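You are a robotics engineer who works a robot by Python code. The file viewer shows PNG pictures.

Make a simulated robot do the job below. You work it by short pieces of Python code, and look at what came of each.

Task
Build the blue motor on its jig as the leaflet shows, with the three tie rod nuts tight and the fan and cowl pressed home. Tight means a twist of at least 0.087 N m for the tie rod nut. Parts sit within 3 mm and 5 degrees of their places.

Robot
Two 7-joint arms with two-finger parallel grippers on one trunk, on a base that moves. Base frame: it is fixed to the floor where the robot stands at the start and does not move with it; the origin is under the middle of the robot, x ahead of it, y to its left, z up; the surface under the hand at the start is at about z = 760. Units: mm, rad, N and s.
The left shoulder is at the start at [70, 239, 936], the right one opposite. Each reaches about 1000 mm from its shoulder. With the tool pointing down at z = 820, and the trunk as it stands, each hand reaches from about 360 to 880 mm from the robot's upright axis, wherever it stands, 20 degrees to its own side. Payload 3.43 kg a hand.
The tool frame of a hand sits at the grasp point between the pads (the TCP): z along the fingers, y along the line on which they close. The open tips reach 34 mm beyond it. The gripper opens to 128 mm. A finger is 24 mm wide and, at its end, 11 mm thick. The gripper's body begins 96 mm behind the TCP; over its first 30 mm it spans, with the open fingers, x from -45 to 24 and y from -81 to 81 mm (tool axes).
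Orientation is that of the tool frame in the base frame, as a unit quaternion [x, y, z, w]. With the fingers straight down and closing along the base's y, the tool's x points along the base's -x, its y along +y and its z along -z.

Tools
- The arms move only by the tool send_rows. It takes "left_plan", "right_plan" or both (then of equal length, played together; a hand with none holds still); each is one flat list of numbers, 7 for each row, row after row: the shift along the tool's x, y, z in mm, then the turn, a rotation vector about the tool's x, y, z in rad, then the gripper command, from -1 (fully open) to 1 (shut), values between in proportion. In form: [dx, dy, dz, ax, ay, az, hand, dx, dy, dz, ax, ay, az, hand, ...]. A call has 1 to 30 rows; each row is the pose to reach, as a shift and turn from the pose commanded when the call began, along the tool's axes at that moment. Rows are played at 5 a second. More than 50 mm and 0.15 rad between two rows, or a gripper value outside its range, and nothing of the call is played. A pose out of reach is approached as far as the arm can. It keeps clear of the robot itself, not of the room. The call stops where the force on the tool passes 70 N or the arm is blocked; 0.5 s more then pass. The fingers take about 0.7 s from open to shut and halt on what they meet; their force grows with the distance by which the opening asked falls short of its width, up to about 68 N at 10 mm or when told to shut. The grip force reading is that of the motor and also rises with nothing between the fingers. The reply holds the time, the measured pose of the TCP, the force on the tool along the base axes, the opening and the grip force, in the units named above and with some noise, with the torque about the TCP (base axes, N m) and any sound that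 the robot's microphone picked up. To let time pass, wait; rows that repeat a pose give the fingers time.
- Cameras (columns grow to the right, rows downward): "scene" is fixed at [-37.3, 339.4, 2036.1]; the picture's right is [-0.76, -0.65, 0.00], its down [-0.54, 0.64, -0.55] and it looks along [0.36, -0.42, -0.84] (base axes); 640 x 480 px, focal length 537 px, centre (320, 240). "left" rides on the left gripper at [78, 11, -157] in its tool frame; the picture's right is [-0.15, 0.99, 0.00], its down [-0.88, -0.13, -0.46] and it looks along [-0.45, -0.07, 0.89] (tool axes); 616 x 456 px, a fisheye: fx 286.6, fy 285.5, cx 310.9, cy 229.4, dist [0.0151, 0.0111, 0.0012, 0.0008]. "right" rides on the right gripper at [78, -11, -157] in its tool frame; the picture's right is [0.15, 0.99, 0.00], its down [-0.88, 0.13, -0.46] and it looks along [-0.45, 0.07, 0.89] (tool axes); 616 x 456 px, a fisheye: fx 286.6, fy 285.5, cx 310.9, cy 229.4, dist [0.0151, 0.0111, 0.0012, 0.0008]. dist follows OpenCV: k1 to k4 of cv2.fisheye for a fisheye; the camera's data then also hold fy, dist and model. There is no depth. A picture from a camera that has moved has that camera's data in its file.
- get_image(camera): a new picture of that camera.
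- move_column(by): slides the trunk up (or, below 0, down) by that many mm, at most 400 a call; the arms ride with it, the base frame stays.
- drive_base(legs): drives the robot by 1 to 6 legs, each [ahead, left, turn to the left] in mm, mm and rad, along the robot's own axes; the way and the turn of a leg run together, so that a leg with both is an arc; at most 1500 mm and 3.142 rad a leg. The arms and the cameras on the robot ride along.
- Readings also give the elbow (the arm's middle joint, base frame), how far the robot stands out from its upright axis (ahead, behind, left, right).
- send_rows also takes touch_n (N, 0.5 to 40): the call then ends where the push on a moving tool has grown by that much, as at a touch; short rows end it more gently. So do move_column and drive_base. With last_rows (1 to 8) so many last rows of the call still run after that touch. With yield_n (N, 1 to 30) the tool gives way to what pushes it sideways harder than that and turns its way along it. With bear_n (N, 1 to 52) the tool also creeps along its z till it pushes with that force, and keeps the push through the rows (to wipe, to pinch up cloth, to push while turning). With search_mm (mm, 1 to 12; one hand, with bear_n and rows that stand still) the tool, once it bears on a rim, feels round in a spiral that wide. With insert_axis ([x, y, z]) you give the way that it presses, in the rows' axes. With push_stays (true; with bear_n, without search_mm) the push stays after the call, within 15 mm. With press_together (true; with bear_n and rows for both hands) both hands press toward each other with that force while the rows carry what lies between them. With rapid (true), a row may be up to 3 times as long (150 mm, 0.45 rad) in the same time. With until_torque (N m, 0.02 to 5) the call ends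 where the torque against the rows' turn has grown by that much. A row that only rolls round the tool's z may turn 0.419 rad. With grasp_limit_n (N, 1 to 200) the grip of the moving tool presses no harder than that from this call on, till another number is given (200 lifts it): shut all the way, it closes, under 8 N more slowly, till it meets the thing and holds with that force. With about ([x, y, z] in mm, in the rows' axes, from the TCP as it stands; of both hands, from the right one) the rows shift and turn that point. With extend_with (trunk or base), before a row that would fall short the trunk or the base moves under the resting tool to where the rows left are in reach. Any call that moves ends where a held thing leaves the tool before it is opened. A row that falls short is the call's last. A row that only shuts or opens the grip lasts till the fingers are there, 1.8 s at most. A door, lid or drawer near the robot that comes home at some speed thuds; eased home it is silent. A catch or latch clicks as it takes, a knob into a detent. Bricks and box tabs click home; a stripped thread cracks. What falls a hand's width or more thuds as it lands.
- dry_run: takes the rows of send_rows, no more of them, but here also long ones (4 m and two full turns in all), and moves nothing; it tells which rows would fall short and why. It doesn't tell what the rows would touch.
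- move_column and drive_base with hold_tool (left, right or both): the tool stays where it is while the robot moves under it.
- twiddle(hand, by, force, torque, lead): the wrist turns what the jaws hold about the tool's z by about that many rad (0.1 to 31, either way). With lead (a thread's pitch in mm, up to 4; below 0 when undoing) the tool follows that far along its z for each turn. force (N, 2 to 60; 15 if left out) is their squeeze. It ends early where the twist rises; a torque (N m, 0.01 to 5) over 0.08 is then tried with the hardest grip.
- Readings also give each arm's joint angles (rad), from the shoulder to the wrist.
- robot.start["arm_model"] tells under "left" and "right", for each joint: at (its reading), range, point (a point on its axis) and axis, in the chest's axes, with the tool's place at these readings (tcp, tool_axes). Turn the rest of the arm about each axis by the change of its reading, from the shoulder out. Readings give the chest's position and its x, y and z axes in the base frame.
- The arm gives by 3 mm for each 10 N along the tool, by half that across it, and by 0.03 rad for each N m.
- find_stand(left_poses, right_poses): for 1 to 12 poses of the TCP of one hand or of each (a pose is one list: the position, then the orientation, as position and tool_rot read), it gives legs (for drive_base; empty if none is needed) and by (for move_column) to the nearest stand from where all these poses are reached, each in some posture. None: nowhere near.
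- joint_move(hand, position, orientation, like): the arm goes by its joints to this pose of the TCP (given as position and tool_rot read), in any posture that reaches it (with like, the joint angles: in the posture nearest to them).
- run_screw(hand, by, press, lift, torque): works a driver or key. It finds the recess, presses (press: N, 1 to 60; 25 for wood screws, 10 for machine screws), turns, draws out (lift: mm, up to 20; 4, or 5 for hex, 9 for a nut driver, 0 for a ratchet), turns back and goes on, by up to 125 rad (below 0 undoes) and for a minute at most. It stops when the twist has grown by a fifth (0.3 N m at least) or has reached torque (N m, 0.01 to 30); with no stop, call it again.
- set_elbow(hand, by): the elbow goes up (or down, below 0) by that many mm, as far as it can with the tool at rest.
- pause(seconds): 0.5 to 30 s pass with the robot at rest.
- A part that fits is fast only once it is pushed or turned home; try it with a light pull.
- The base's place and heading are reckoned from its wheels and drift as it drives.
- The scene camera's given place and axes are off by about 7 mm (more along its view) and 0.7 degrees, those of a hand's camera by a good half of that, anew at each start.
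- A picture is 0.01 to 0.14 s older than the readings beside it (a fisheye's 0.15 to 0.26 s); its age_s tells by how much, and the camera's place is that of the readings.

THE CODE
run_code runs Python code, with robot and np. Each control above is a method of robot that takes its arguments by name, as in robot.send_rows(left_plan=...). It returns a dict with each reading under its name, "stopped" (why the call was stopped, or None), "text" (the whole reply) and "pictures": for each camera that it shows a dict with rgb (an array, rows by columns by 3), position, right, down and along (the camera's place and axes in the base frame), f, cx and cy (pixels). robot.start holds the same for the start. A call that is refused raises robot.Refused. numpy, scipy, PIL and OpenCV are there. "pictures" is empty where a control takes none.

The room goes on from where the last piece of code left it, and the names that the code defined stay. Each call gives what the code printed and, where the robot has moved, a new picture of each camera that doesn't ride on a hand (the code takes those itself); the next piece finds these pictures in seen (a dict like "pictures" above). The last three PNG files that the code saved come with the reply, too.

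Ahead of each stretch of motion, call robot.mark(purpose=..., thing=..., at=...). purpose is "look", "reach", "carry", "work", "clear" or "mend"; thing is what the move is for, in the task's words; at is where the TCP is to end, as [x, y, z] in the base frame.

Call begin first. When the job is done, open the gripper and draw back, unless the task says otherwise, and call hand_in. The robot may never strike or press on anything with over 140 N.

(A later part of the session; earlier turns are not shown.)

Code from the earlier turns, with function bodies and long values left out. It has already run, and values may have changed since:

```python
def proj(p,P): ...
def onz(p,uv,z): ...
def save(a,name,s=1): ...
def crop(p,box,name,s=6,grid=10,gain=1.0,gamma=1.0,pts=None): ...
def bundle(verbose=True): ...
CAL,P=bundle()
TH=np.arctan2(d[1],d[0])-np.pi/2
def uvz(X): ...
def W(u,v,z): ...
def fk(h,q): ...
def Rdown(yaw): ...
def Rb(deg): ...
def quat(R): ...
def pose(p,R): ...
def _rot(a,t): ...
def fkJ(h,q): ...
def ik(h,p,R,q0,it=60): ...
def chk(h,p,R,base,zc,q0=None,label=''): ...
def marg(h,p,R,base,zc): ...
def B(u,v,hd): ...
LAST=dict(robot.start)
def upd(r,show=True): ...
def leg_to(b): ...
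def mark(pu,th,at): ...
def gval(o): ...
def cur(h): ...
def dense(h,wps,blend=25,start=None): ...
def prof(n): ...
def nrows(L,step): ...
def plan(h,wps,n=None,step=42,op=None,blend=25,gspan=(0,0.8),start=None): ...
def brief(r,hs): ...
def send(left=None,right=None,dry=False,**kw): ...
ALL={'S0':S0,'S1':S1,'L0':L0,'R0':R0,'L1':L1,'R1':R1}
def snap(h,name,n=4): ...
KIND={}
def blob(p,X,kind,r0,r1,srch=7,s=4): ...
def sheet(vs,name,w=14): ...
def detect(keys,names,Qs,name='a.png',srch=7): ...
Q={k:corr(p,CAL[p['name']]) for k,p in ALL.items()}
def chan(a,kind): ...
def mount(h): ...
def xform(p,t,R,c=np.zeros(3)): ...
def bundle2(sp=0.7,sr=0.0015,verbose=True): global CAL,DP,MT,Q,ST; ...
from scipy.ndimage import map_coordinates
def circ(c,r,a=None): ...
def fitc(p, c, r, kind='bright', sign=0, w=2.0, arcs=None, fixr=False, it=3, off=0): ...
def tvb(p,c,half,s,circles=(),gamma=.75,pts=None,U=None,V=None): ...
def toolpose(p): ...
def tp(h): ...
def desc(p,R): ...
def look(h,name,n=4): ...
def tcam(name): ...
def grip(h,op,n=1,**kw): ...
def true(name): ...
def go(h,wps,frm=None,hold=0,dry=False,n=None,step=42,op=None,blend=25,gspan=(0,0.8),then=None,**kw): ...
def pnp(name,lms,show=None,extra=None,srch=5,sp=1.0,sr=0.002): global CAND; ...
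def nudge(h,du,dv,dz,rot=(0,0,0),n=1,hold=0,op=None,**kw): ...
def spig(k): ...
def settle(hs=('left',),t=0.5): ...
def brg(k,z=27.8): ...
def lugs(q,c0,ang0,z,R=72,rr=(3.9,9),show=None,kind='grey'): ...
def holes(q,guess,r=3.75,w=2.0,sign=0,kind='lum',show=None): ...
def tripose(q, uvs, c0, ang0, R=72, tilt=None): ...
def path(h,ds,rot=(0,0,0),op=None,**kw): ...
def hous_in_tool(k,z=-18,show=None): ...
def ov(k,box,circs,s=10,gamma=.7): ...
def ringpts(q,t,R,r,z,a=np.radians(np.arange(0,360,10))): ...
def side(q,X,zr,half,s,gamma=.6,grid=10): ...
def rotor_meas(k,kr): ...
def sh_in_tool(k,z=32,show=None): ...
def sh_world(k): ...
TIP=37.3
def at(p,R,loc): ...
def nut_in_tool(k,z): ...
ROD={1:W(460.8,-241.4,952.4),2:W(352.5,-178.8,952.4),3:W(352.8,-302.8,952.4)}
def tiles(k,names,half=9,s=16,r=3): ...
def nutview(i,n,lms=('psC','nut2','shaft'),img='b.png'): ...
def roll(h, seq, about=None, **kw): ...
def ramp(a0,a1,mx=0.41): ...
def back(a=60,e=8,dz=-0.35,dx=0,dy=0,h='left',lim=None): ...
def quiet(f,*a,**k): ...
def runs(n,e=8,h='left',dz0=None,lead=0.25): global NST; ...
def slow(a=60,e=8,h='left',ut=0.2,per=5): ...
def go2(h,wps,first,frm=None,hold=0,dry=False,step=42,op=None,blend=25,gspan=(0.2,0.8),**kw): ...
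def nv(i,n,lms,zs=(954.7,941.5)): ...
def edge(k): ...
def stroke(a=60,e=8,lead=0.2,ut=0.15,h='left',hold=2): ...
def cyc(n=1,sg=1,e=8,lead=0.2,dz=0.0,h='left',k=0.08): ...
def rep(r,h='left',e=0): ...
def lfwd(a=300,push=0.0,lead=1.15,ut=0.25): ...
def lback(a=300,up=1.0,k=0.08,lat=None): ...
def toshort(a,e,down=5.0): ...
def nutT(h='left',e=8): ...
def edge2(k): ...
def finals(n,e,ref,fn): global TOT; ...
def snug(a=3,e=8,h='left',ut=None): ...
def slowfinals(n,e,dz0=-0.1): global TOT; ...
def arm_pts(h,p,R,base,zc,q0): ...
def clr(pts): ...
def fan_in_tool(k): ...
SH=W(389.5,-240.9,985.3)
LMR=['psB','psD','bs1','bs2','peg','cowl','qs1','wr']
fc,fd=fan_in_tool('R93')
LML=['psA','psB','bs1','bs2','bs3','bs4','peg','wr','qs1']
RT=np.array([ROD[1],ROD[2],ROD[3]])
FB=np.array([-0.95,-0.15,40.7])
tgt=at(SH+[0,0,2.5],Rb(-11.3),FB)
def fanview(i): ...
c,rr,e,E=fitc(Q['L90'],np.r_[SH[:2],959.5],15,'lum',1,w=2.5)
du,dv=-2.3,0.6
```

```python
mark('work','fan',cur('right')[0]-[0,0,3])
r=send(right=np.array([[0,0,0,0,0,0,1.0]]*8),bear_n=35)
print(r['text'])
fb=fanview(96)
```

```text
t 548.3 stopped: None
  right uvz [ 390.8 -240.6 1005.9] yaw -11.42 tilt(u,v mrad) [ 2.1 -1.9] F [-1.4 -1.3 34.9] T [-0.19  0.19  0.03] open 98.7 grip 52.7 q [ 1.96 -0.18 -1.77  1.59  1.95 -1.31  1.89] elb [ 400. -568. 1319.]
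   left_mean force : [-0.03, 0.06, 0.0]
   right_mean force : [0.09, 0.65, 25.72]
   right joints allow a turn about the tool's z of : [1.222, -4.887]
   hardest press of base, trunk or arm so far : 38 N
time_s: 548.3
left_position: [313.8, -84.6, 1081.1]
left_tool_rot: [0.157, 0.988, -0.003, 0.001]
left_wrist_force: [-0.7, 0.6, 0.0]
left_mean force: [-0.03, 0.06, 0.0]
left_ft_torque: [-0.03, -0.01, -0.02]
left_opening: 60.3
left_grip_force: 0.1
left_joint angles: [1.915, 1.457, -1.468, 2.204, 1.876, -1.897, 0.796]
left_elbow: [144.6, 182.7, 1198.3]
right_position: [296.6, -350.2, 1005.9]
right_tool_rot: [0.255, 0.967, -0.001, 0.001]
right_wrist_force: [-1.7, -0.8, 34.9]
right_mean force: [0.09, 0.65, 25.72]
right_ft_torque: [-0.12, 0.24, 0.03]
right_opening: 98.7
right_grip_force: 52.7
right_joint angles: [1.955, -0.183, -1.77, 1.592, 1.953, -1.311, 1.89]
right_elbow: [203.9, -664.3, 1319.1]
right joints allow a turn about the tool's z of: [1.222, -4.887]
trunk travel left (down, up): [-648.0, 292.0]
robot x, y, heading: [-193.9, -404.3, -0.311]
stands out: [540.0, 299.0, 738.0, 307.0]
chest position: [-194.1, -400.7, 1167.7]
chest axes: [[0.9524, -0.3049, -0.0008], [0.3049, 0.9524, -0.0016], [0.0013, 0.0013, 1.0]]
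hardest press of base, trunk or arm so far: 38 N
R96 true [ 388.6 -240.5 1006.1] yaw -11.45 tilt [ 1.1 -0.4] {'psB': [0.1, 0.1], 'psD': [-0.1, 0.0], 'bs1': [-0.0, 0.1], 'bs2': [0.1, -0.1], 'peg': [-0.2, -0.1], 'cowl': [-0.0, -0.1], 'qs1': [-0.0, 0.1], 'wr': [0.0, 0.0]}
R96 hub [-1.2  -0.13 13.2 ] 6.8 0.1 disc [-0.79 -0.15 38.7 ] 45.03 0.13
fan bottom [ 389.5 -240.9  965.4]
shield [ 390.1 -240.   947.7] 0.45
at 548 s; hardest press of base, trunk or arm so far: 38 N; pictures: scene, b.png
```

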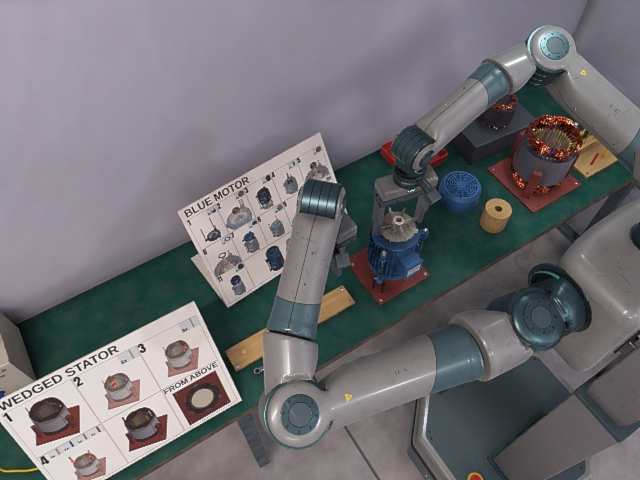

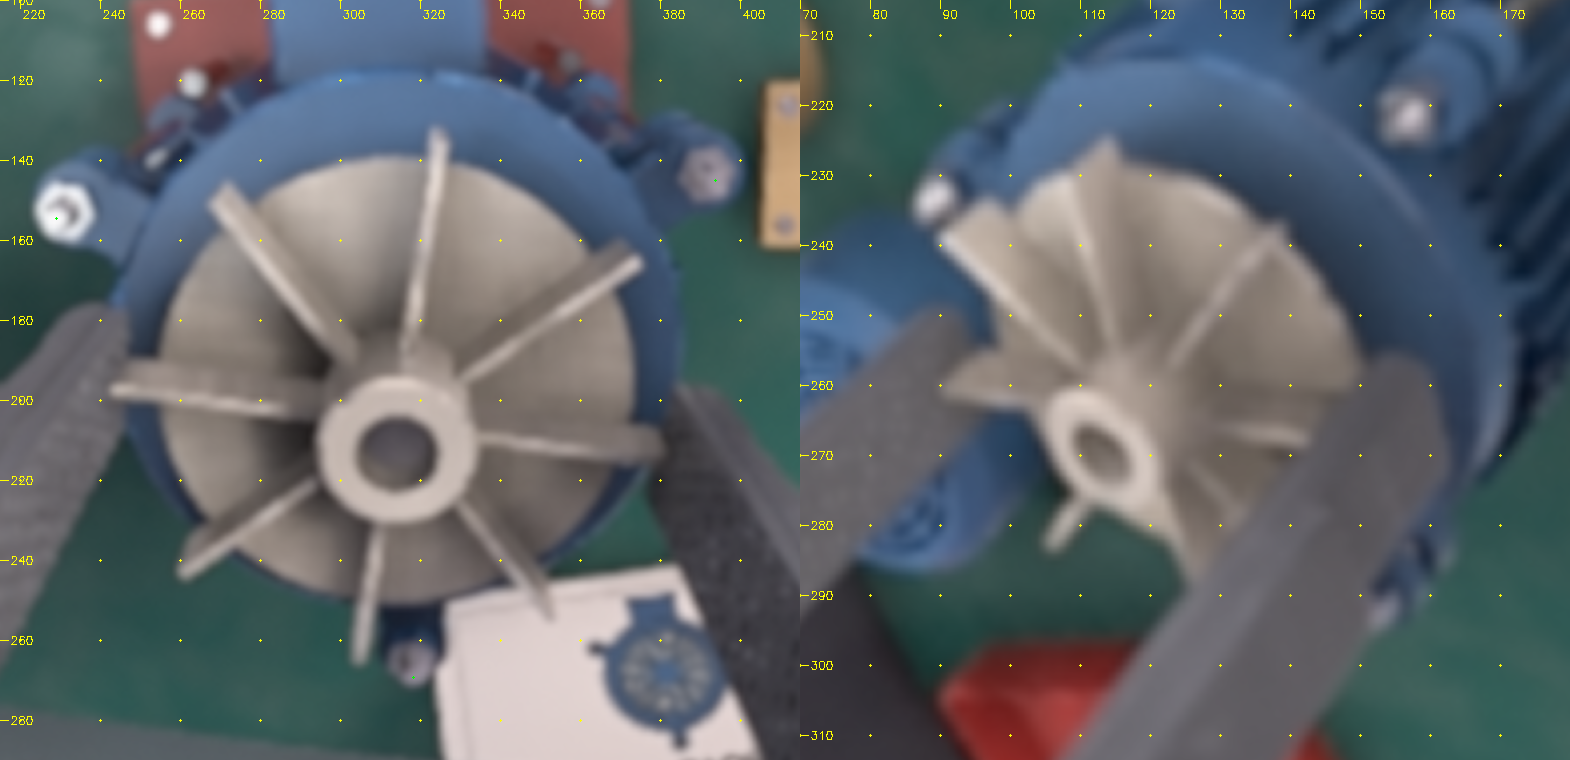

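```python
r=path('right',[(0,0,z) for z in (1,2,2,2,2)])
fb=fanview(97)
```

```text
t 549.4 stopped: None
  right uvz [ 391.  -240.4 1005.9] yaw -11.42 tilt(u,v mrad) [ 2.1 -1.9] F [ 0.  -0.4 30.1] T [-0.18  0.16  0.01] open 98.7 grip 52.3 q [ 1.96 -0.18 -1.77  1.59  1.95 -1.31  1.89] elb [ 400. -568. 1319.]
   left_mean force : [-0.39, -0.12, -0.04]
   right_mean force : [-0.49, -0.29, 30.06]
   right joints allow a turn about the tool's z of : [1.222, -4.887]
   hardest press of base, trunk or arm so far : 38 N
R97 true [ 388.5 -240.4 1006.1] yaw -11.46 tilt [ 1.4 -0.8] {'psB': [0.1, 0.0], 'psD': [-0.1, -0.0], 'bs1': [0.0, 0.1], 'bs2': [0.1, -0.1], 'peg': [-0.1, -0.0], 'cowl': [-0.1, -0.1], 'qs1': [0.0, 0.1], 'wr': [-0.0, 0.0]}
R97 hub [-1.22 -0.14 13.2 ] 6.79 0.12 disc [-0.81 -0.14 38.7 ] 45.04 0.12
fan bottom [ 389.5 -240.8  965.4]
shield [ 389.8 -240.1  947.7] 0.31
at 549 s; hardest press of base, trunk or arm so far: 38 N; pictures: scene, b.png
```

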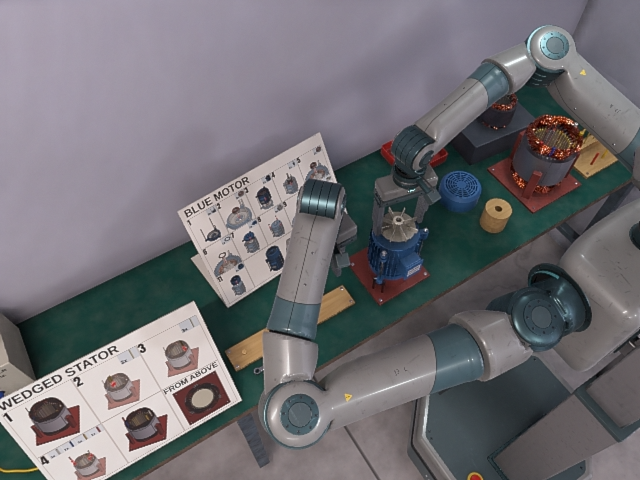

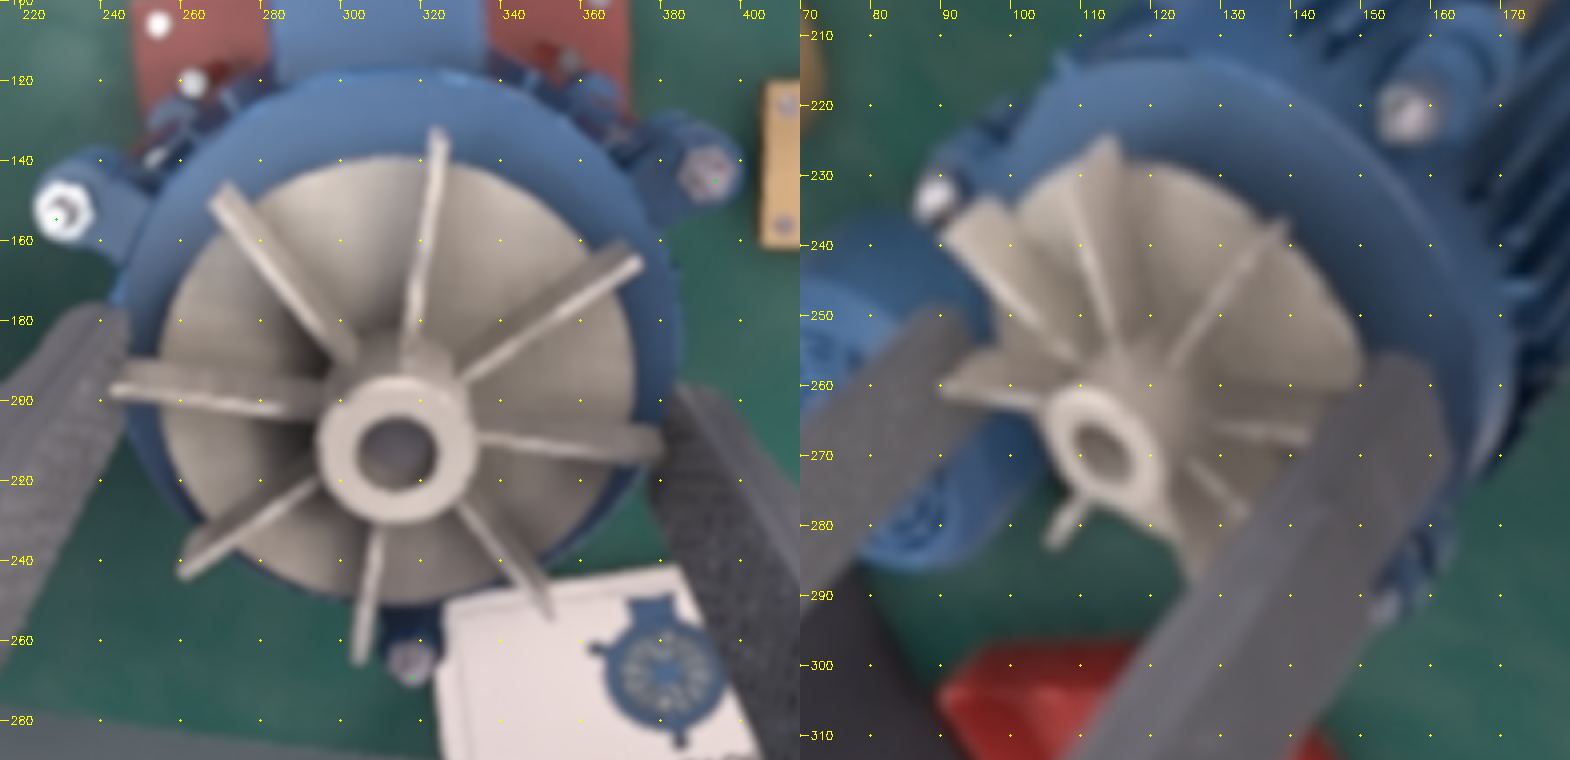

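```python
r=path('right',[(0,0,z) for z in (4,8,11,11,11)])
Fz=r['right_mean force'][2]
if Fz>-3.5:
    d=(Fz+5)/2.8; r=path('right',[(0,0,z) for z in (d/2,d,d,d,d)])
fb=fanview(98)
# cowl size from earlier pictures
for k in ('R87','L83','R93','L63'):
    c=P['cowl']; print(k,'cam',uvz(Q[k]['position']).round(0))
save(np.hstack([side(Q[k],P['cowl'],(660,900),75,3.2,gamma=.8) for k in ('L83','R93','L72')]),'a.png')
save(np.hstack([tvb(Q['R87'],np.r_[P['cowl'][:2],z],80,5,rs,gamma=.8) for z,rs in ((812.3,(50,55,60)),(757,(60,62)))]),'c.png')
```

```text
t 550.5 stopped: None
  right uvz [ 391.2 -240.5 1005.9] yaw -11.42 tilt(u,v mrad) [ 0.1 -2. ] F [-0.3  1.   4.1] T [-0.03  0.1   0.  ] open 98.7 grip 52.5 q [ 1.96 -0.18 -1.77  1.6   1.95 -1.31  1.9 ] elb [ 398. -570. 1318.]
   left_mean force : [-0.26, -0.3, 0.22]
   right_mean force : [-0.46, 0.45, 6.35]
   right joints allow a turn about the tool's z of : [1.222, -4.887]
   hardest press of base, trunk or arm so far : 38 N
t 551.6 stopped: None
  right uvz [ 391.1 -240.6 1005.9] yaw -11.42 tilt(u,v mrad) [ 0.1 -2. ] F [-0.4  1.5 -4.2] T [0.07 0.05 0.  ] open 98.7 grip 52.3 q [ 1.96 -0.18 -1.76  1.6   1.95 -1.31  1.9 ] elb [ 398. -571. 1322.]
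   left_mean force : [-0.03, 0.01, 0.05]
   right_mean force : [-0.01, 1.46, -3.32]
   right joints allow a turn about the tool's z of : [1.222, -4.887]
   hardest press of base, trunk or arm so far : 38 N
R98 true [ 388.9 -240.6 1006.2] yaw -11.40 tilt [-0.5 -0.7] {'psB': [0.2, -0.0], 'psD': [-0.1, 0.1], 'bs1': [-0.0, -0.3], 'bs2': [0.0, 0.1], 'peg': [-0.1, 0.0], 'cowl': [-0.1, -0.2], 'qs1': [-0.0, 0.2], 'wr': [0.0, 0.2]}
R98 hub [-1.22 -0.11 13.2 ] 6.8 0.1 disc [-0.82 -0.16 38.7 ] 45.05 0.13
fan bottom [ 389.8 -240.9  965.5]
shield [ 390.1 -239.9  947.7] 0.42
R87 cam [ 327. -532. 1160.]
L83 cam [ 389. -268. 1150.]
R93 cam [ 316. -235. 1195.]
L63 cam [ 285. -351. 1163.]
at 552 s; hardest press of base, trunk or arm so far: 38 N; pictures: scene, b.png, a.png, c.png
```

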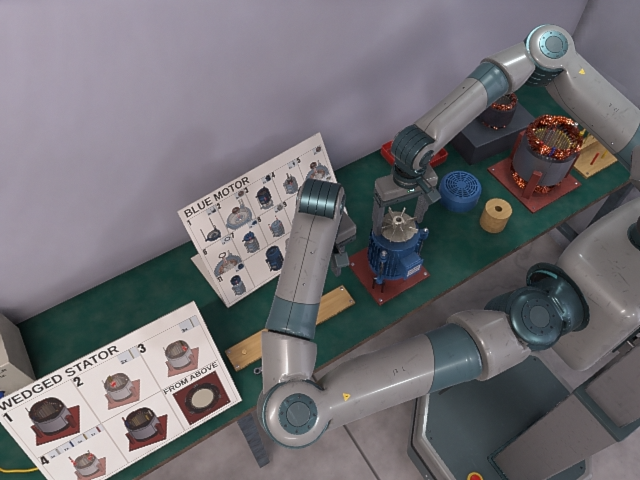

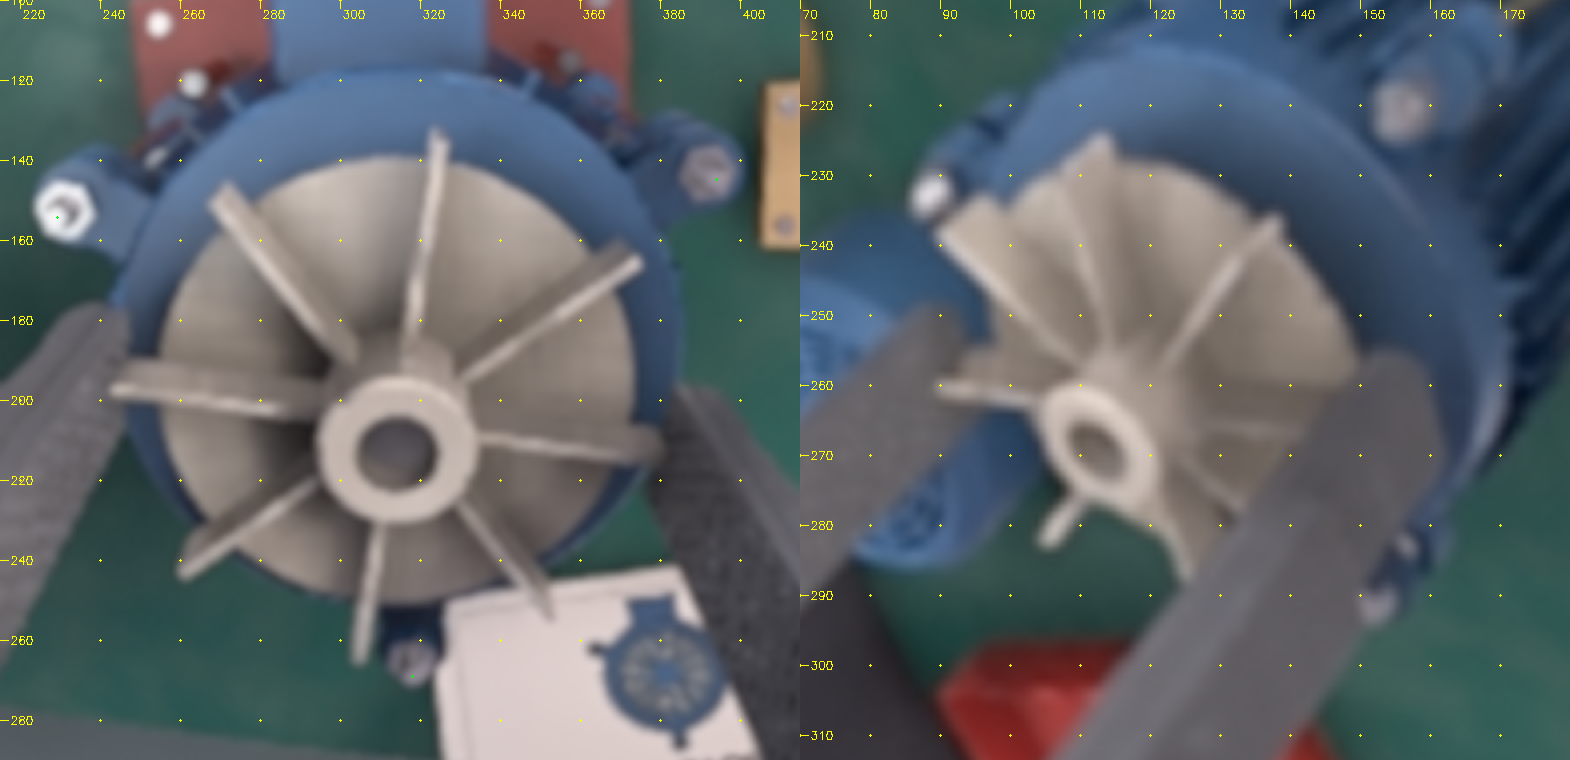

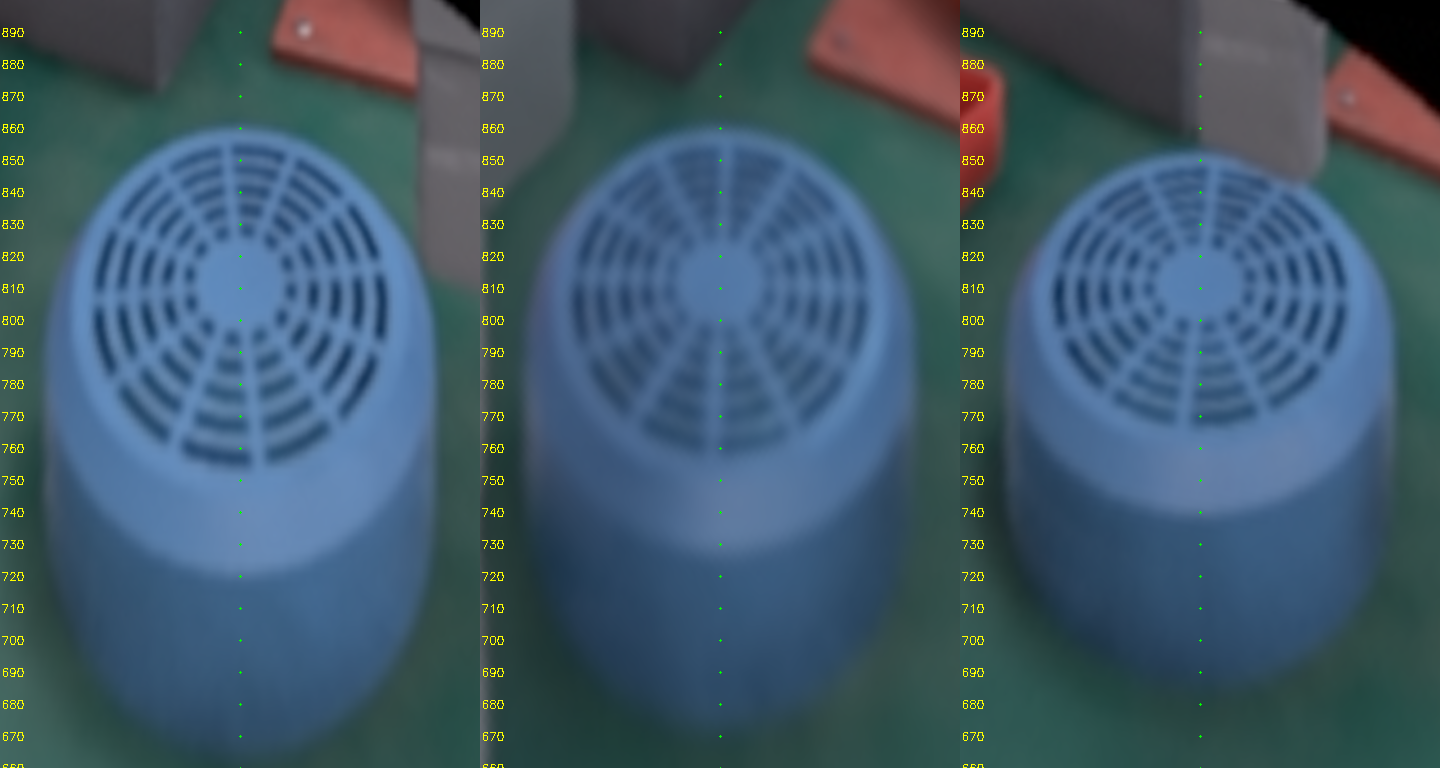

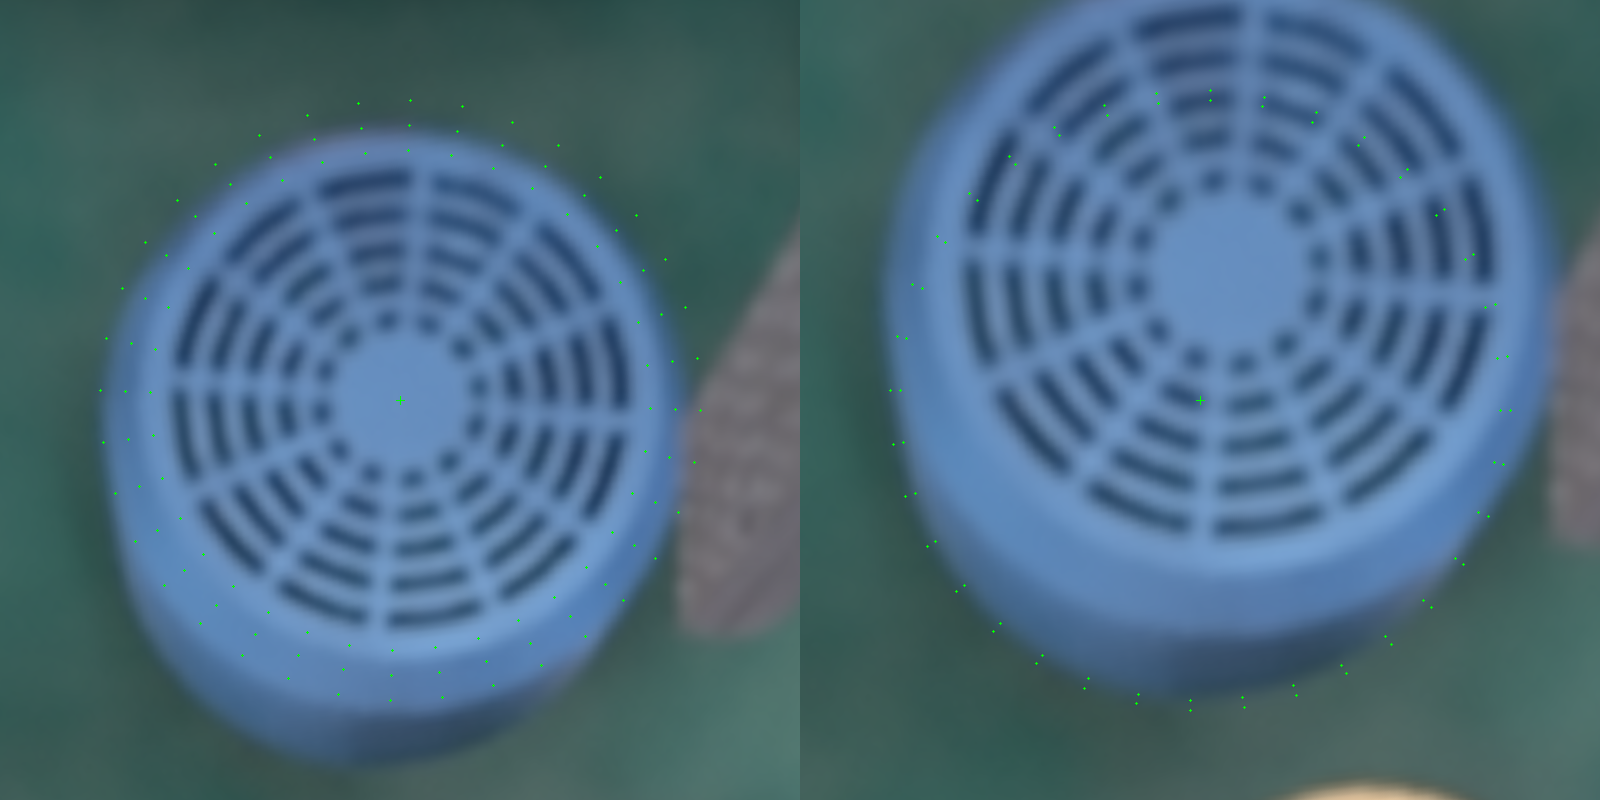

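```python
save(np.hstack([crop(ALL['R93'],(350,230,402,282),None,s=12,gamma=.55,grid=0),crop(ALL['L67'],(392,158,444,210),None,s=12,gamma=.55,grid=0),crop(ALL['L43'],(30,200,110,280),None,s=7.8,gamma=.55,grid=0)]),'a.png')
def spokes(q,c):
    a=np.radians(np.arange(0,360,1.)); v=0
    for r in np.arange(22,46,1.):
        uv=proj(q,circ(c,r,a+TH)); v=v+map_coordinates(q['rgb'].astype(float).mean(-1),[uv[:,1],uv[:,0]],order=1)
    return np.degrees(np.angle((v*np.exp(12j*a)).sum()))/12
print([round(spokes(Q[k],P['cowl']),1) for k in ('R87','L83','R89','L72')])
q=np.array(LAST['right_joint angles']); base=LAST['robot x, y, heading']
for p in np.vstack([np.linspace(W(390,-240,1060),W(470,-540,1000),8),np.linspace(W(470,-540,1000),W(487,-568,815),6)]):
    q,e,mg,pts=arm_pts('right',p,Rb(0),base,1168,q)
print(pts.round(0),q.round(2))
for a,b in (((554,33),(50,183)),):pass
print(uvz(onz(Q['R90'],(600,78),1030)),uvz(onz(Q['R2'],(141,222),1030)),uvz(onz(Q['R2'],(125,191),1030)))
```

```text
[np.float64(-5.6), np.float64(-5.6), np.float64(-5.6), np.float64(-5.7)]
[[  13. -606. 1169.]
 [  14. -682. 1169.]
 [ 124. -747. 1172.]
 [ 398. -873. 1167.]
 [ 448. -780. 1128.]
 [ 487. -568. 1051.]
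 [ 487. -568.  996.]] [ 1.59  0.54 -1.94  1.91  1.47 -1.23  1.39]
[ 423.2 -783.3 1030. ] [ 402.7 -737.4 1030. ] [ 373.6 -751.2 1030. ]
at 552 s; hardest press of base, trunk or arm so far: 38 N; pictures: a.png
```

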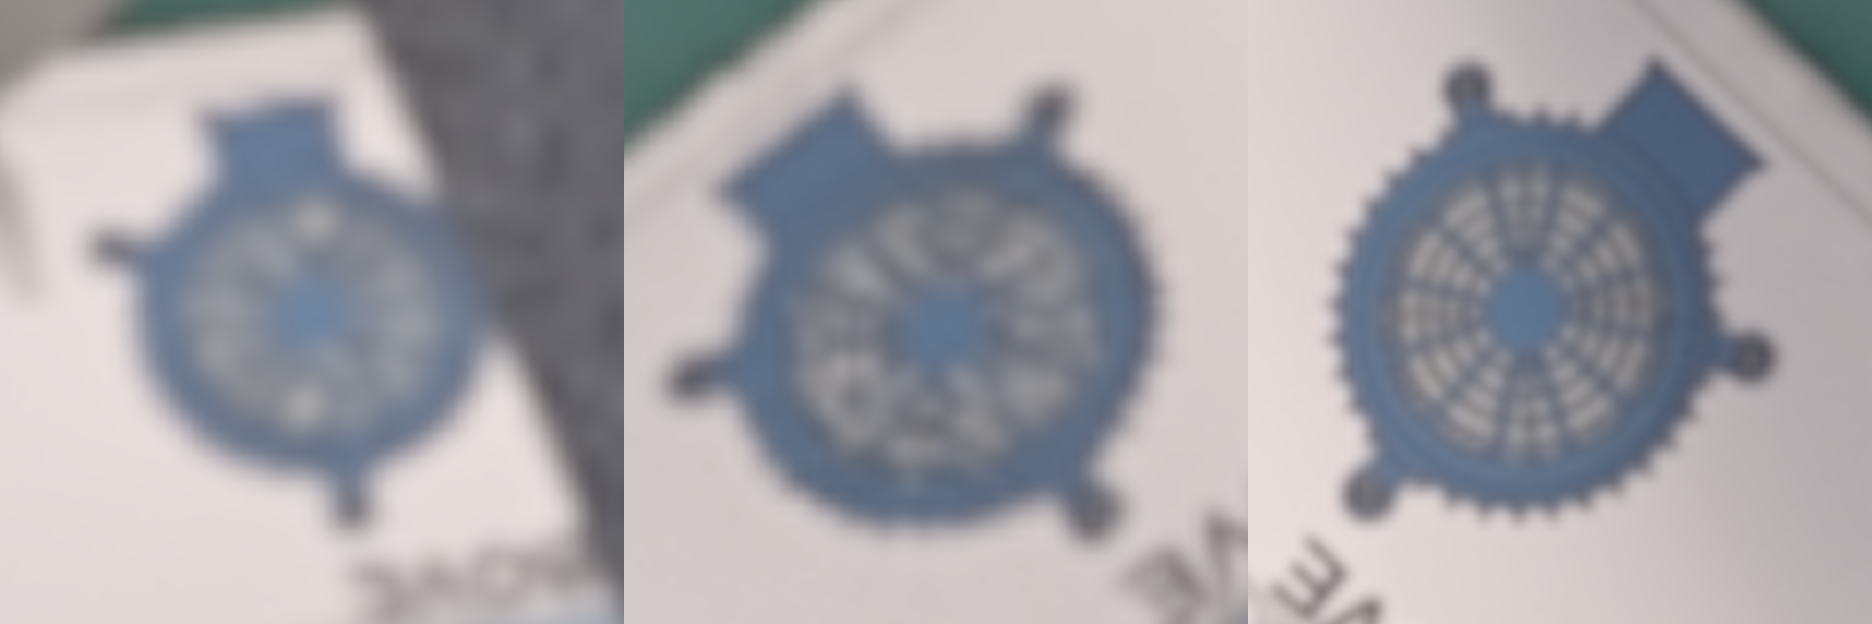

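```python
p0,R0_=true('R98'); p0=p0+[0,0,1.5]
RC=np.array([-1.0,-0.1,TIP]); cw=uvz(P['cowl'])
tgt=at(W(cw[0],cw[1],821),Rb(-5.6),RC)
wps=[(p0+[0,0,52],R0_),(W(440,-400,1055),Rb(-8)),(W(484,-555,945),Rb(-5.6)),(tgt,Rb(-5.6))]
mark('reach','cowl',tgt-[0,0,43])
r=go2('right',wps,116,frm=(p0,R0_),op=128,hold=2,step=46,blend=15)
look('right','R99',8); pnp('R99',['cowl','qs1','qs2','psC','psD'],show='a.png',srch=7,sp=4,sr=0.004)
t,R=true('R99'); print('tip',uvz(t+R@RC))
save(ALL['R99']['rgb'],'b.png',2)
quiet(look,'left','L99',6); crop(ALL['L99'],(70,195,190,315),'c.png',s=7,gamma=.8)
```

```text
16 rows
t 555.4 stopped: None
  right uvz [ 487.5 -567.8  861.6] yaw -5.64 tilt(u,v mrad) [2.  0.2] F [0.  0.9 0.2] T [ 0.02  0.01 -0.02] open 127.6 grip 0.0 q [ 1.73  0.54 -1.98  1.94  1.57 -1.22  1.48] elb [ 394. -874. 1215.]
   left_mean force : [-0.06, -0.01, -0.06]
   right_mean force : [0.3, 0.12, -0.62]
   right joints allow a turn about the tool's z of : [1.396, -4.363]
   hardest press of base, trunk or arm so far : 38 N
R99 tool by cam [ 488.6 -569.8  861.2] yaw -5.71 tilt [ 1.1 -0.5]
R99 true [ 486.6 -570.4  860.8] yaw -5.80 tilt [-0.3  1.5] {'cowl': [0.1, 0.3], 'qs1': [0.1, 0.1], 'qs2': [-0.2, -0.5], 'psC': [-0.0, 0.1], 'psD': [-0.0, -0.2]}
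tip [ 487.6 -570.5  823.5]
at 555 s; hardest press of base, trunk or arm so far: 38 N; pictures: scene, a.png, b.png, c.png
```

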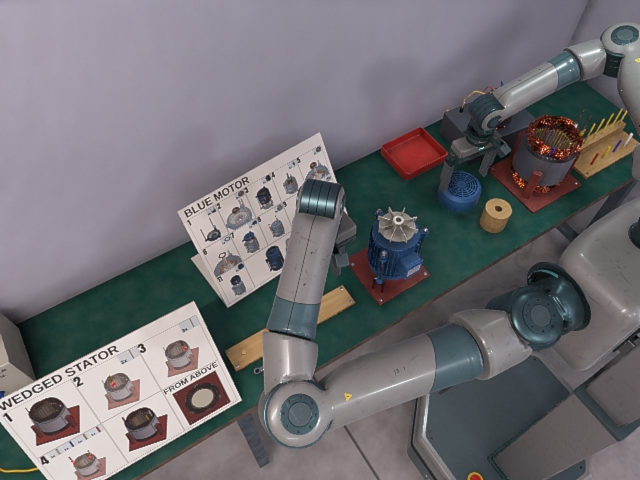

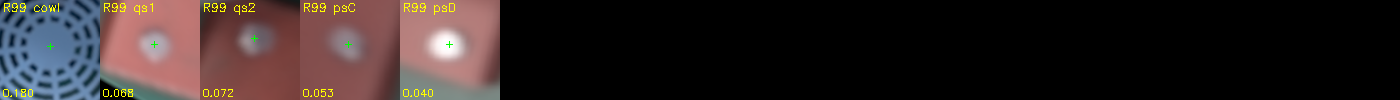

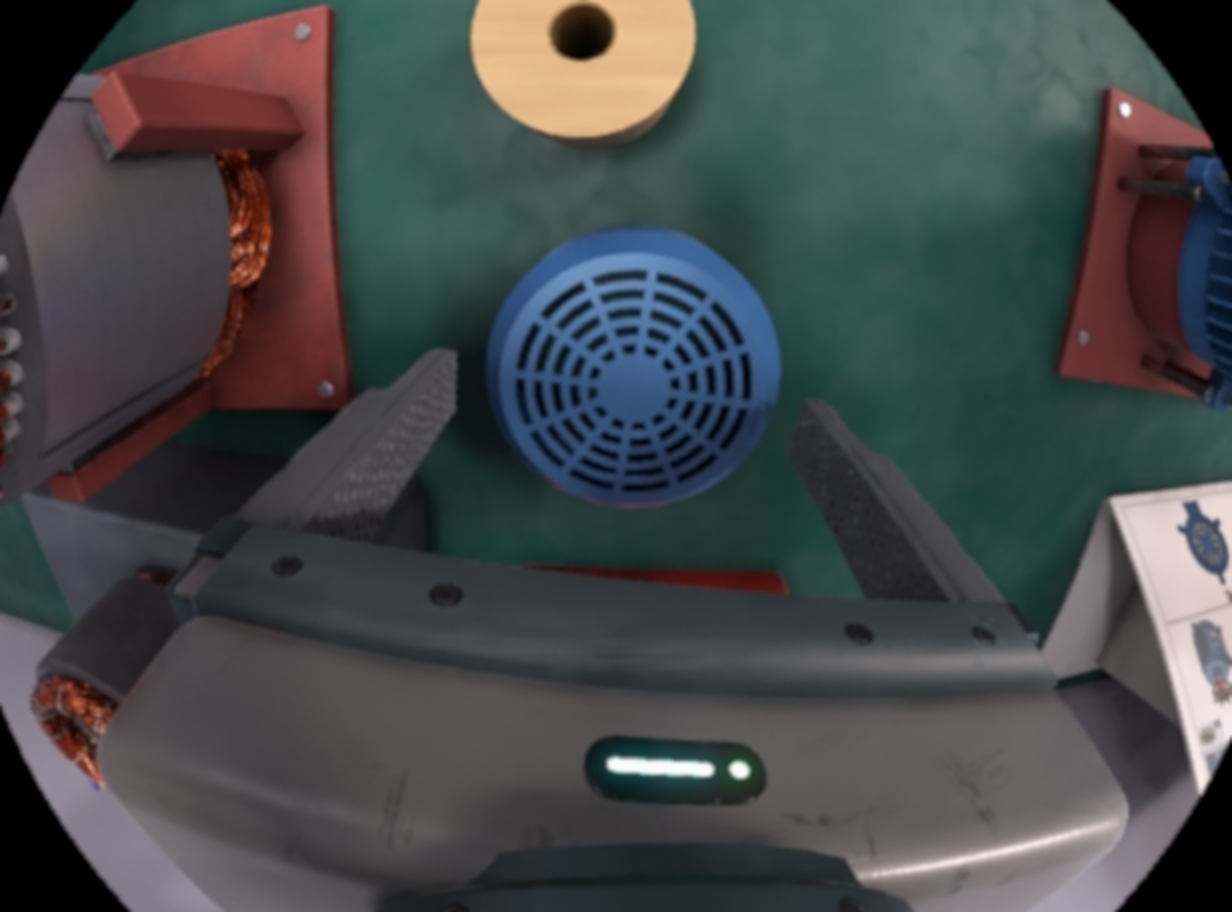

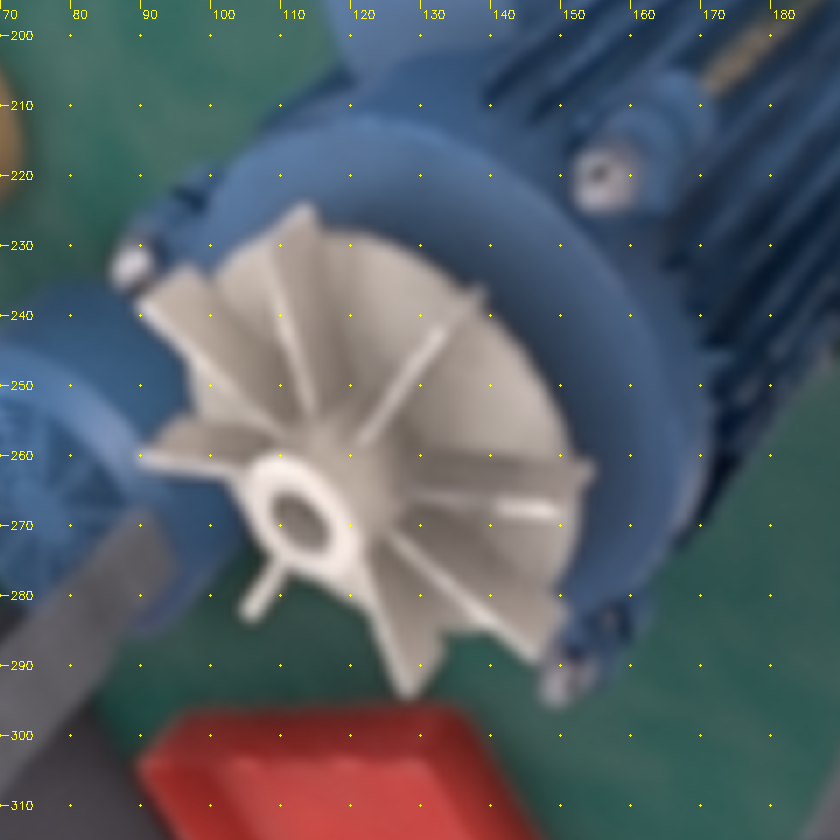

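```python
du,dv=-0.8,2.3
r=path('right',[(du,dv,z) for z in (-4,-9,-14,-19,-24,-29,-34,-39,-43,-45.5,-45.5)],touch_n=4)
if not r['stopped']:
    r=grip('right',0,1,grasp_limit_n=45)
    quiet(settle,('right',))
look('right','R100',8); pnp('R100',['qs1','qs2','psC','psD'],show='a.png',srch=7,sp=4,sr=0.003)
t,R=true('R100'); print('tip',uvz(t+R@RC))
save(ALL['R100']['rgb'],'b.png',2)
```

```text
t 557.8 stopped: None
  right uvz [ 486.6 -565.6  814.3] yaw -5.64 tilt(u,v mrad) [2.  0.2] F [-0.2 -0.2 -0.5] T [-0.    0.01 -0.01] open 127.6 grip 0.0 q [ 1.66  0.52 -2.02  1.91  1.5  -1.16  1.5 ] elb [ 401. -864. 1188.]
   right joints allow a turn about the tool's z of : [1.396, -4.363]
   hardest press of base, trunk or arm so far : 38 N
t 558.6 stopped: None
  right uvz [ 486.9 -565.7  814.4] yaw -5.64 tilt(u,v mrad) [ 0.2 -2. ] F [-0.4  0.3  0.2] T [ 0.04 -0.04  0.03] open 121.2 grip 39.4 q [ 1.66  0.51 -2.02  1.91  1.5  -1.16  1.5 ] elb [ 401. -864. 1188.]
   left_mean force : [-0.02, -0.13, 0.0]
   right_mean force : [-0.21, -0.23, 0.1]
   right joints allow a turn about the tool's z of : [1.396, -4.363]
   hardest press of base, trunk or arm so far : 38 N
R100 tool by cam [ 488.  -567.3  813.9] yaw -5.64 tilt [ 0.8 -2.5]
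R100 true [ 484.8 -567.4  813.7] yaw -5.88 tilt [-2.4  0.2] {'qs2': [0.0, -0.1], 'psC': [-0.2, 0.2], 'psD': [0.2, -0.1]}
tip [ 485.7 -567.6  776.4]
at 559 s; hardest press of base, trunk or arm so far: 38 N; pictures: scene, a.png, b.png
```

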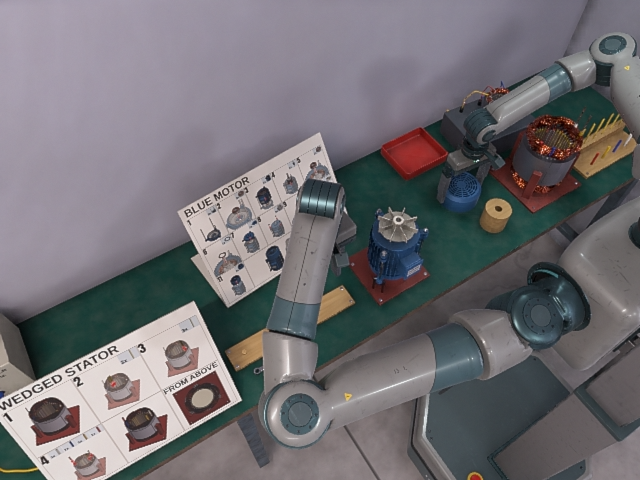

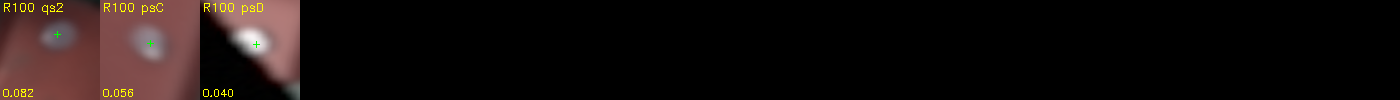

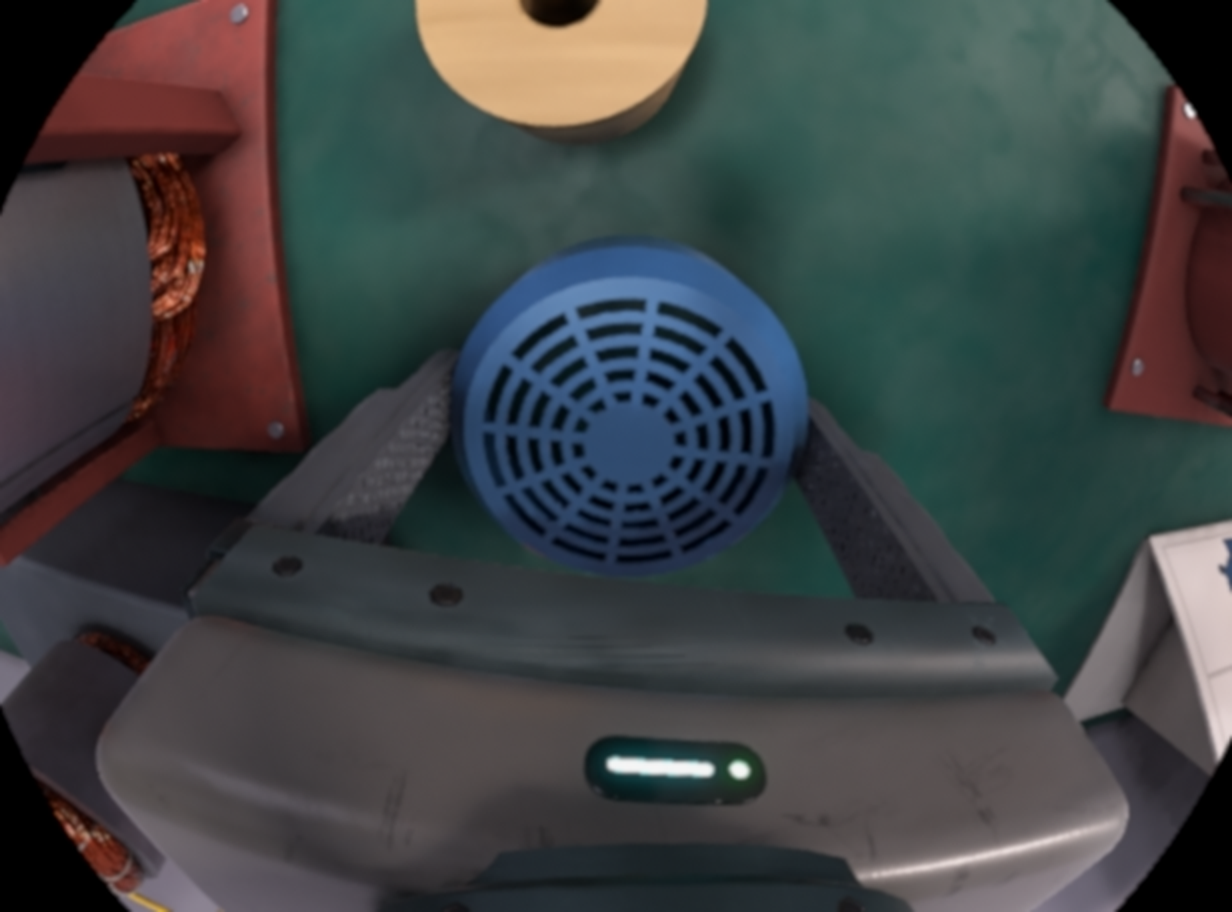

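```python
def cowl_in_tool(k):
    q=tcam(k); Y=blob(q,np.array([-1,0,1.5]),'bright',0,13.3,srch=6)[1]; c,r1,e1,E=fitc(q,Y,46.3,'lum',1,w=1.6)
    print(k,'centre',Y.round(2),'ring',c.round(2),round(r1,2),round(e1,2)); return c
c99,r99,e,E=fitc(Q['R99'],P['cowl'],46.3,'lum',1,w=1.6); print(uvz(c99),r99)
cc=cowl_in_tool('R100')
CB=np.r_[cc[:2],56.8]
AX=W(389.6,-240.4,947.7)
p0,R0_=true('R100')
tgt=at(np.r_[AX[:2],992],Rb(0),CB)
wps=[(p0+[0,0,120],R0_),(W(455,-440,1075),Rb(-2)),(tgt+W(4,-22,45),Rb(0)),(tgt+[0,0,18],Rb(0)),(tgt,Rb(0))]
d=dense('right',wps,18,true('R100'))[2]; print([uvz(x).round(0).tolist() for x in d[330::24]])
go('right',wps,frm='R100',hold=2,step=44,blend=18,dry=True)
```

```text
[ 486.7 -568.5  812.3] 45.455760708111356
R100 centre [-1.71  0.11  1.5 ] ring [-1.67 -0.15  1.5 ] 45.52 0.09
[[455.0, -443.0, 1067.0], [450.0, -425.0, 1075.0], [442.0, -405.0, 1079.0], [435.0, -384.0, 1081.0], [428.0, -363.0, 1083.0], [420.0, -342.0, 1085.0], [413.0, -321.0, 1088.0], [405.0, -300.0, 1090.0], [398.0, -280.0, 1091.0], [393.0, -262.0, 1086.0], [390.0, -248.0, 1072.0], [388.0, -241.0, 1053.0]]
every row is in reach
at 559 s; hardest press of base, trunk or arm so far: 38 N; pictures: scene
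```

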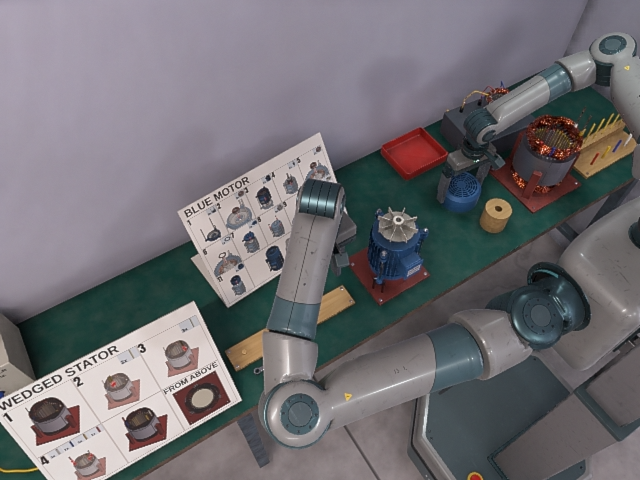

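```python
mark('carry','cowl',tgt-[0,0,50])
r=go('right',wps,frm='R100',hold=2,step=44,blend=18)
LMR=['psB','psD','bs1','bs2','peg','qs1','wr']
def cowlview(i):
    k='R%d'%i; quiet(look,'right',k,8); pnp(k,LMR,show='a.png',srch=7,sp=4,sr=0.004); cowl_in_tool(k); t,R=true(k); print('cowl bottom',uvz(t+R@CB))
    print('nuts',[uvz(blob(Q[k],P[n],*KIND[n],srch=4)[1]) for n in ('N2','N3')])
    quiet(look,'left','L%d'%i,6); quiet(pnp,'L%d'%i,LML,srch=8,sp=4,sr=0.004)
    save(np.hstack([crop(ALL[k],(205,80,425,300),None,s=3.6,gamma=.8,grid=20,pts=proj(Q[k],RT)),crop(ALL['L%d'%i],(55,190,187,322),None,s=6,gamma=.8)]),'b.png')
    return uvz(t+R@CB)
cb=cowlview(101)
```

```text
t 562.8 stopped: None
  right uvz [ 388.8 -238.  1049.2] yaw 0.06 tilt(u,v mrad) [7.9 1.3] F [ 0.1  0.1 -2.3] T [ 0.04  0.   -0.01] open 121.2 grip 39.3 q [ 2.01 -0.17 -1.71  1.58  2.   -1.37  1.68] elb [ 390. -572. 1338.]
   left_mean force : [-0.21, 0.14, 0.08]
   right_mean force : [-0.14, -0.13, -2.24]
   right joints allow a turn about the tool's z of : [1.571, -4.712]
   hardest press of base, trunk or arm so far : 38 N
R101 true [ 386.5 -239.5 1049. ] yaw -0.07 tilt [ 7.9 -1.8] {'psB': [0.2, -0.0], 'psD': [0.1, -0.2], 'bs1': [-0.3, 0.1], 'bs2': [-0.0, -0.0], 'peg': [-0.2, 0.2], 'qs1': [-0.1, 0.1], 'wr': [0.1, -0.1]}
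R101 centre [-0.55 -0.83  1.5 ] ring [-1.75 -0.11  1.5 ] 45.66 0.08
cowl bottom [ 388.6 -239.7  992.2]
nuts [array([ 352. , -176.4,  947.6]), array([ 353.9, -304.2,  947.6])]
at 563 s; hardest press of base, trunk or arm so far: 38 N; pictures: scene, a.png, b.png
```

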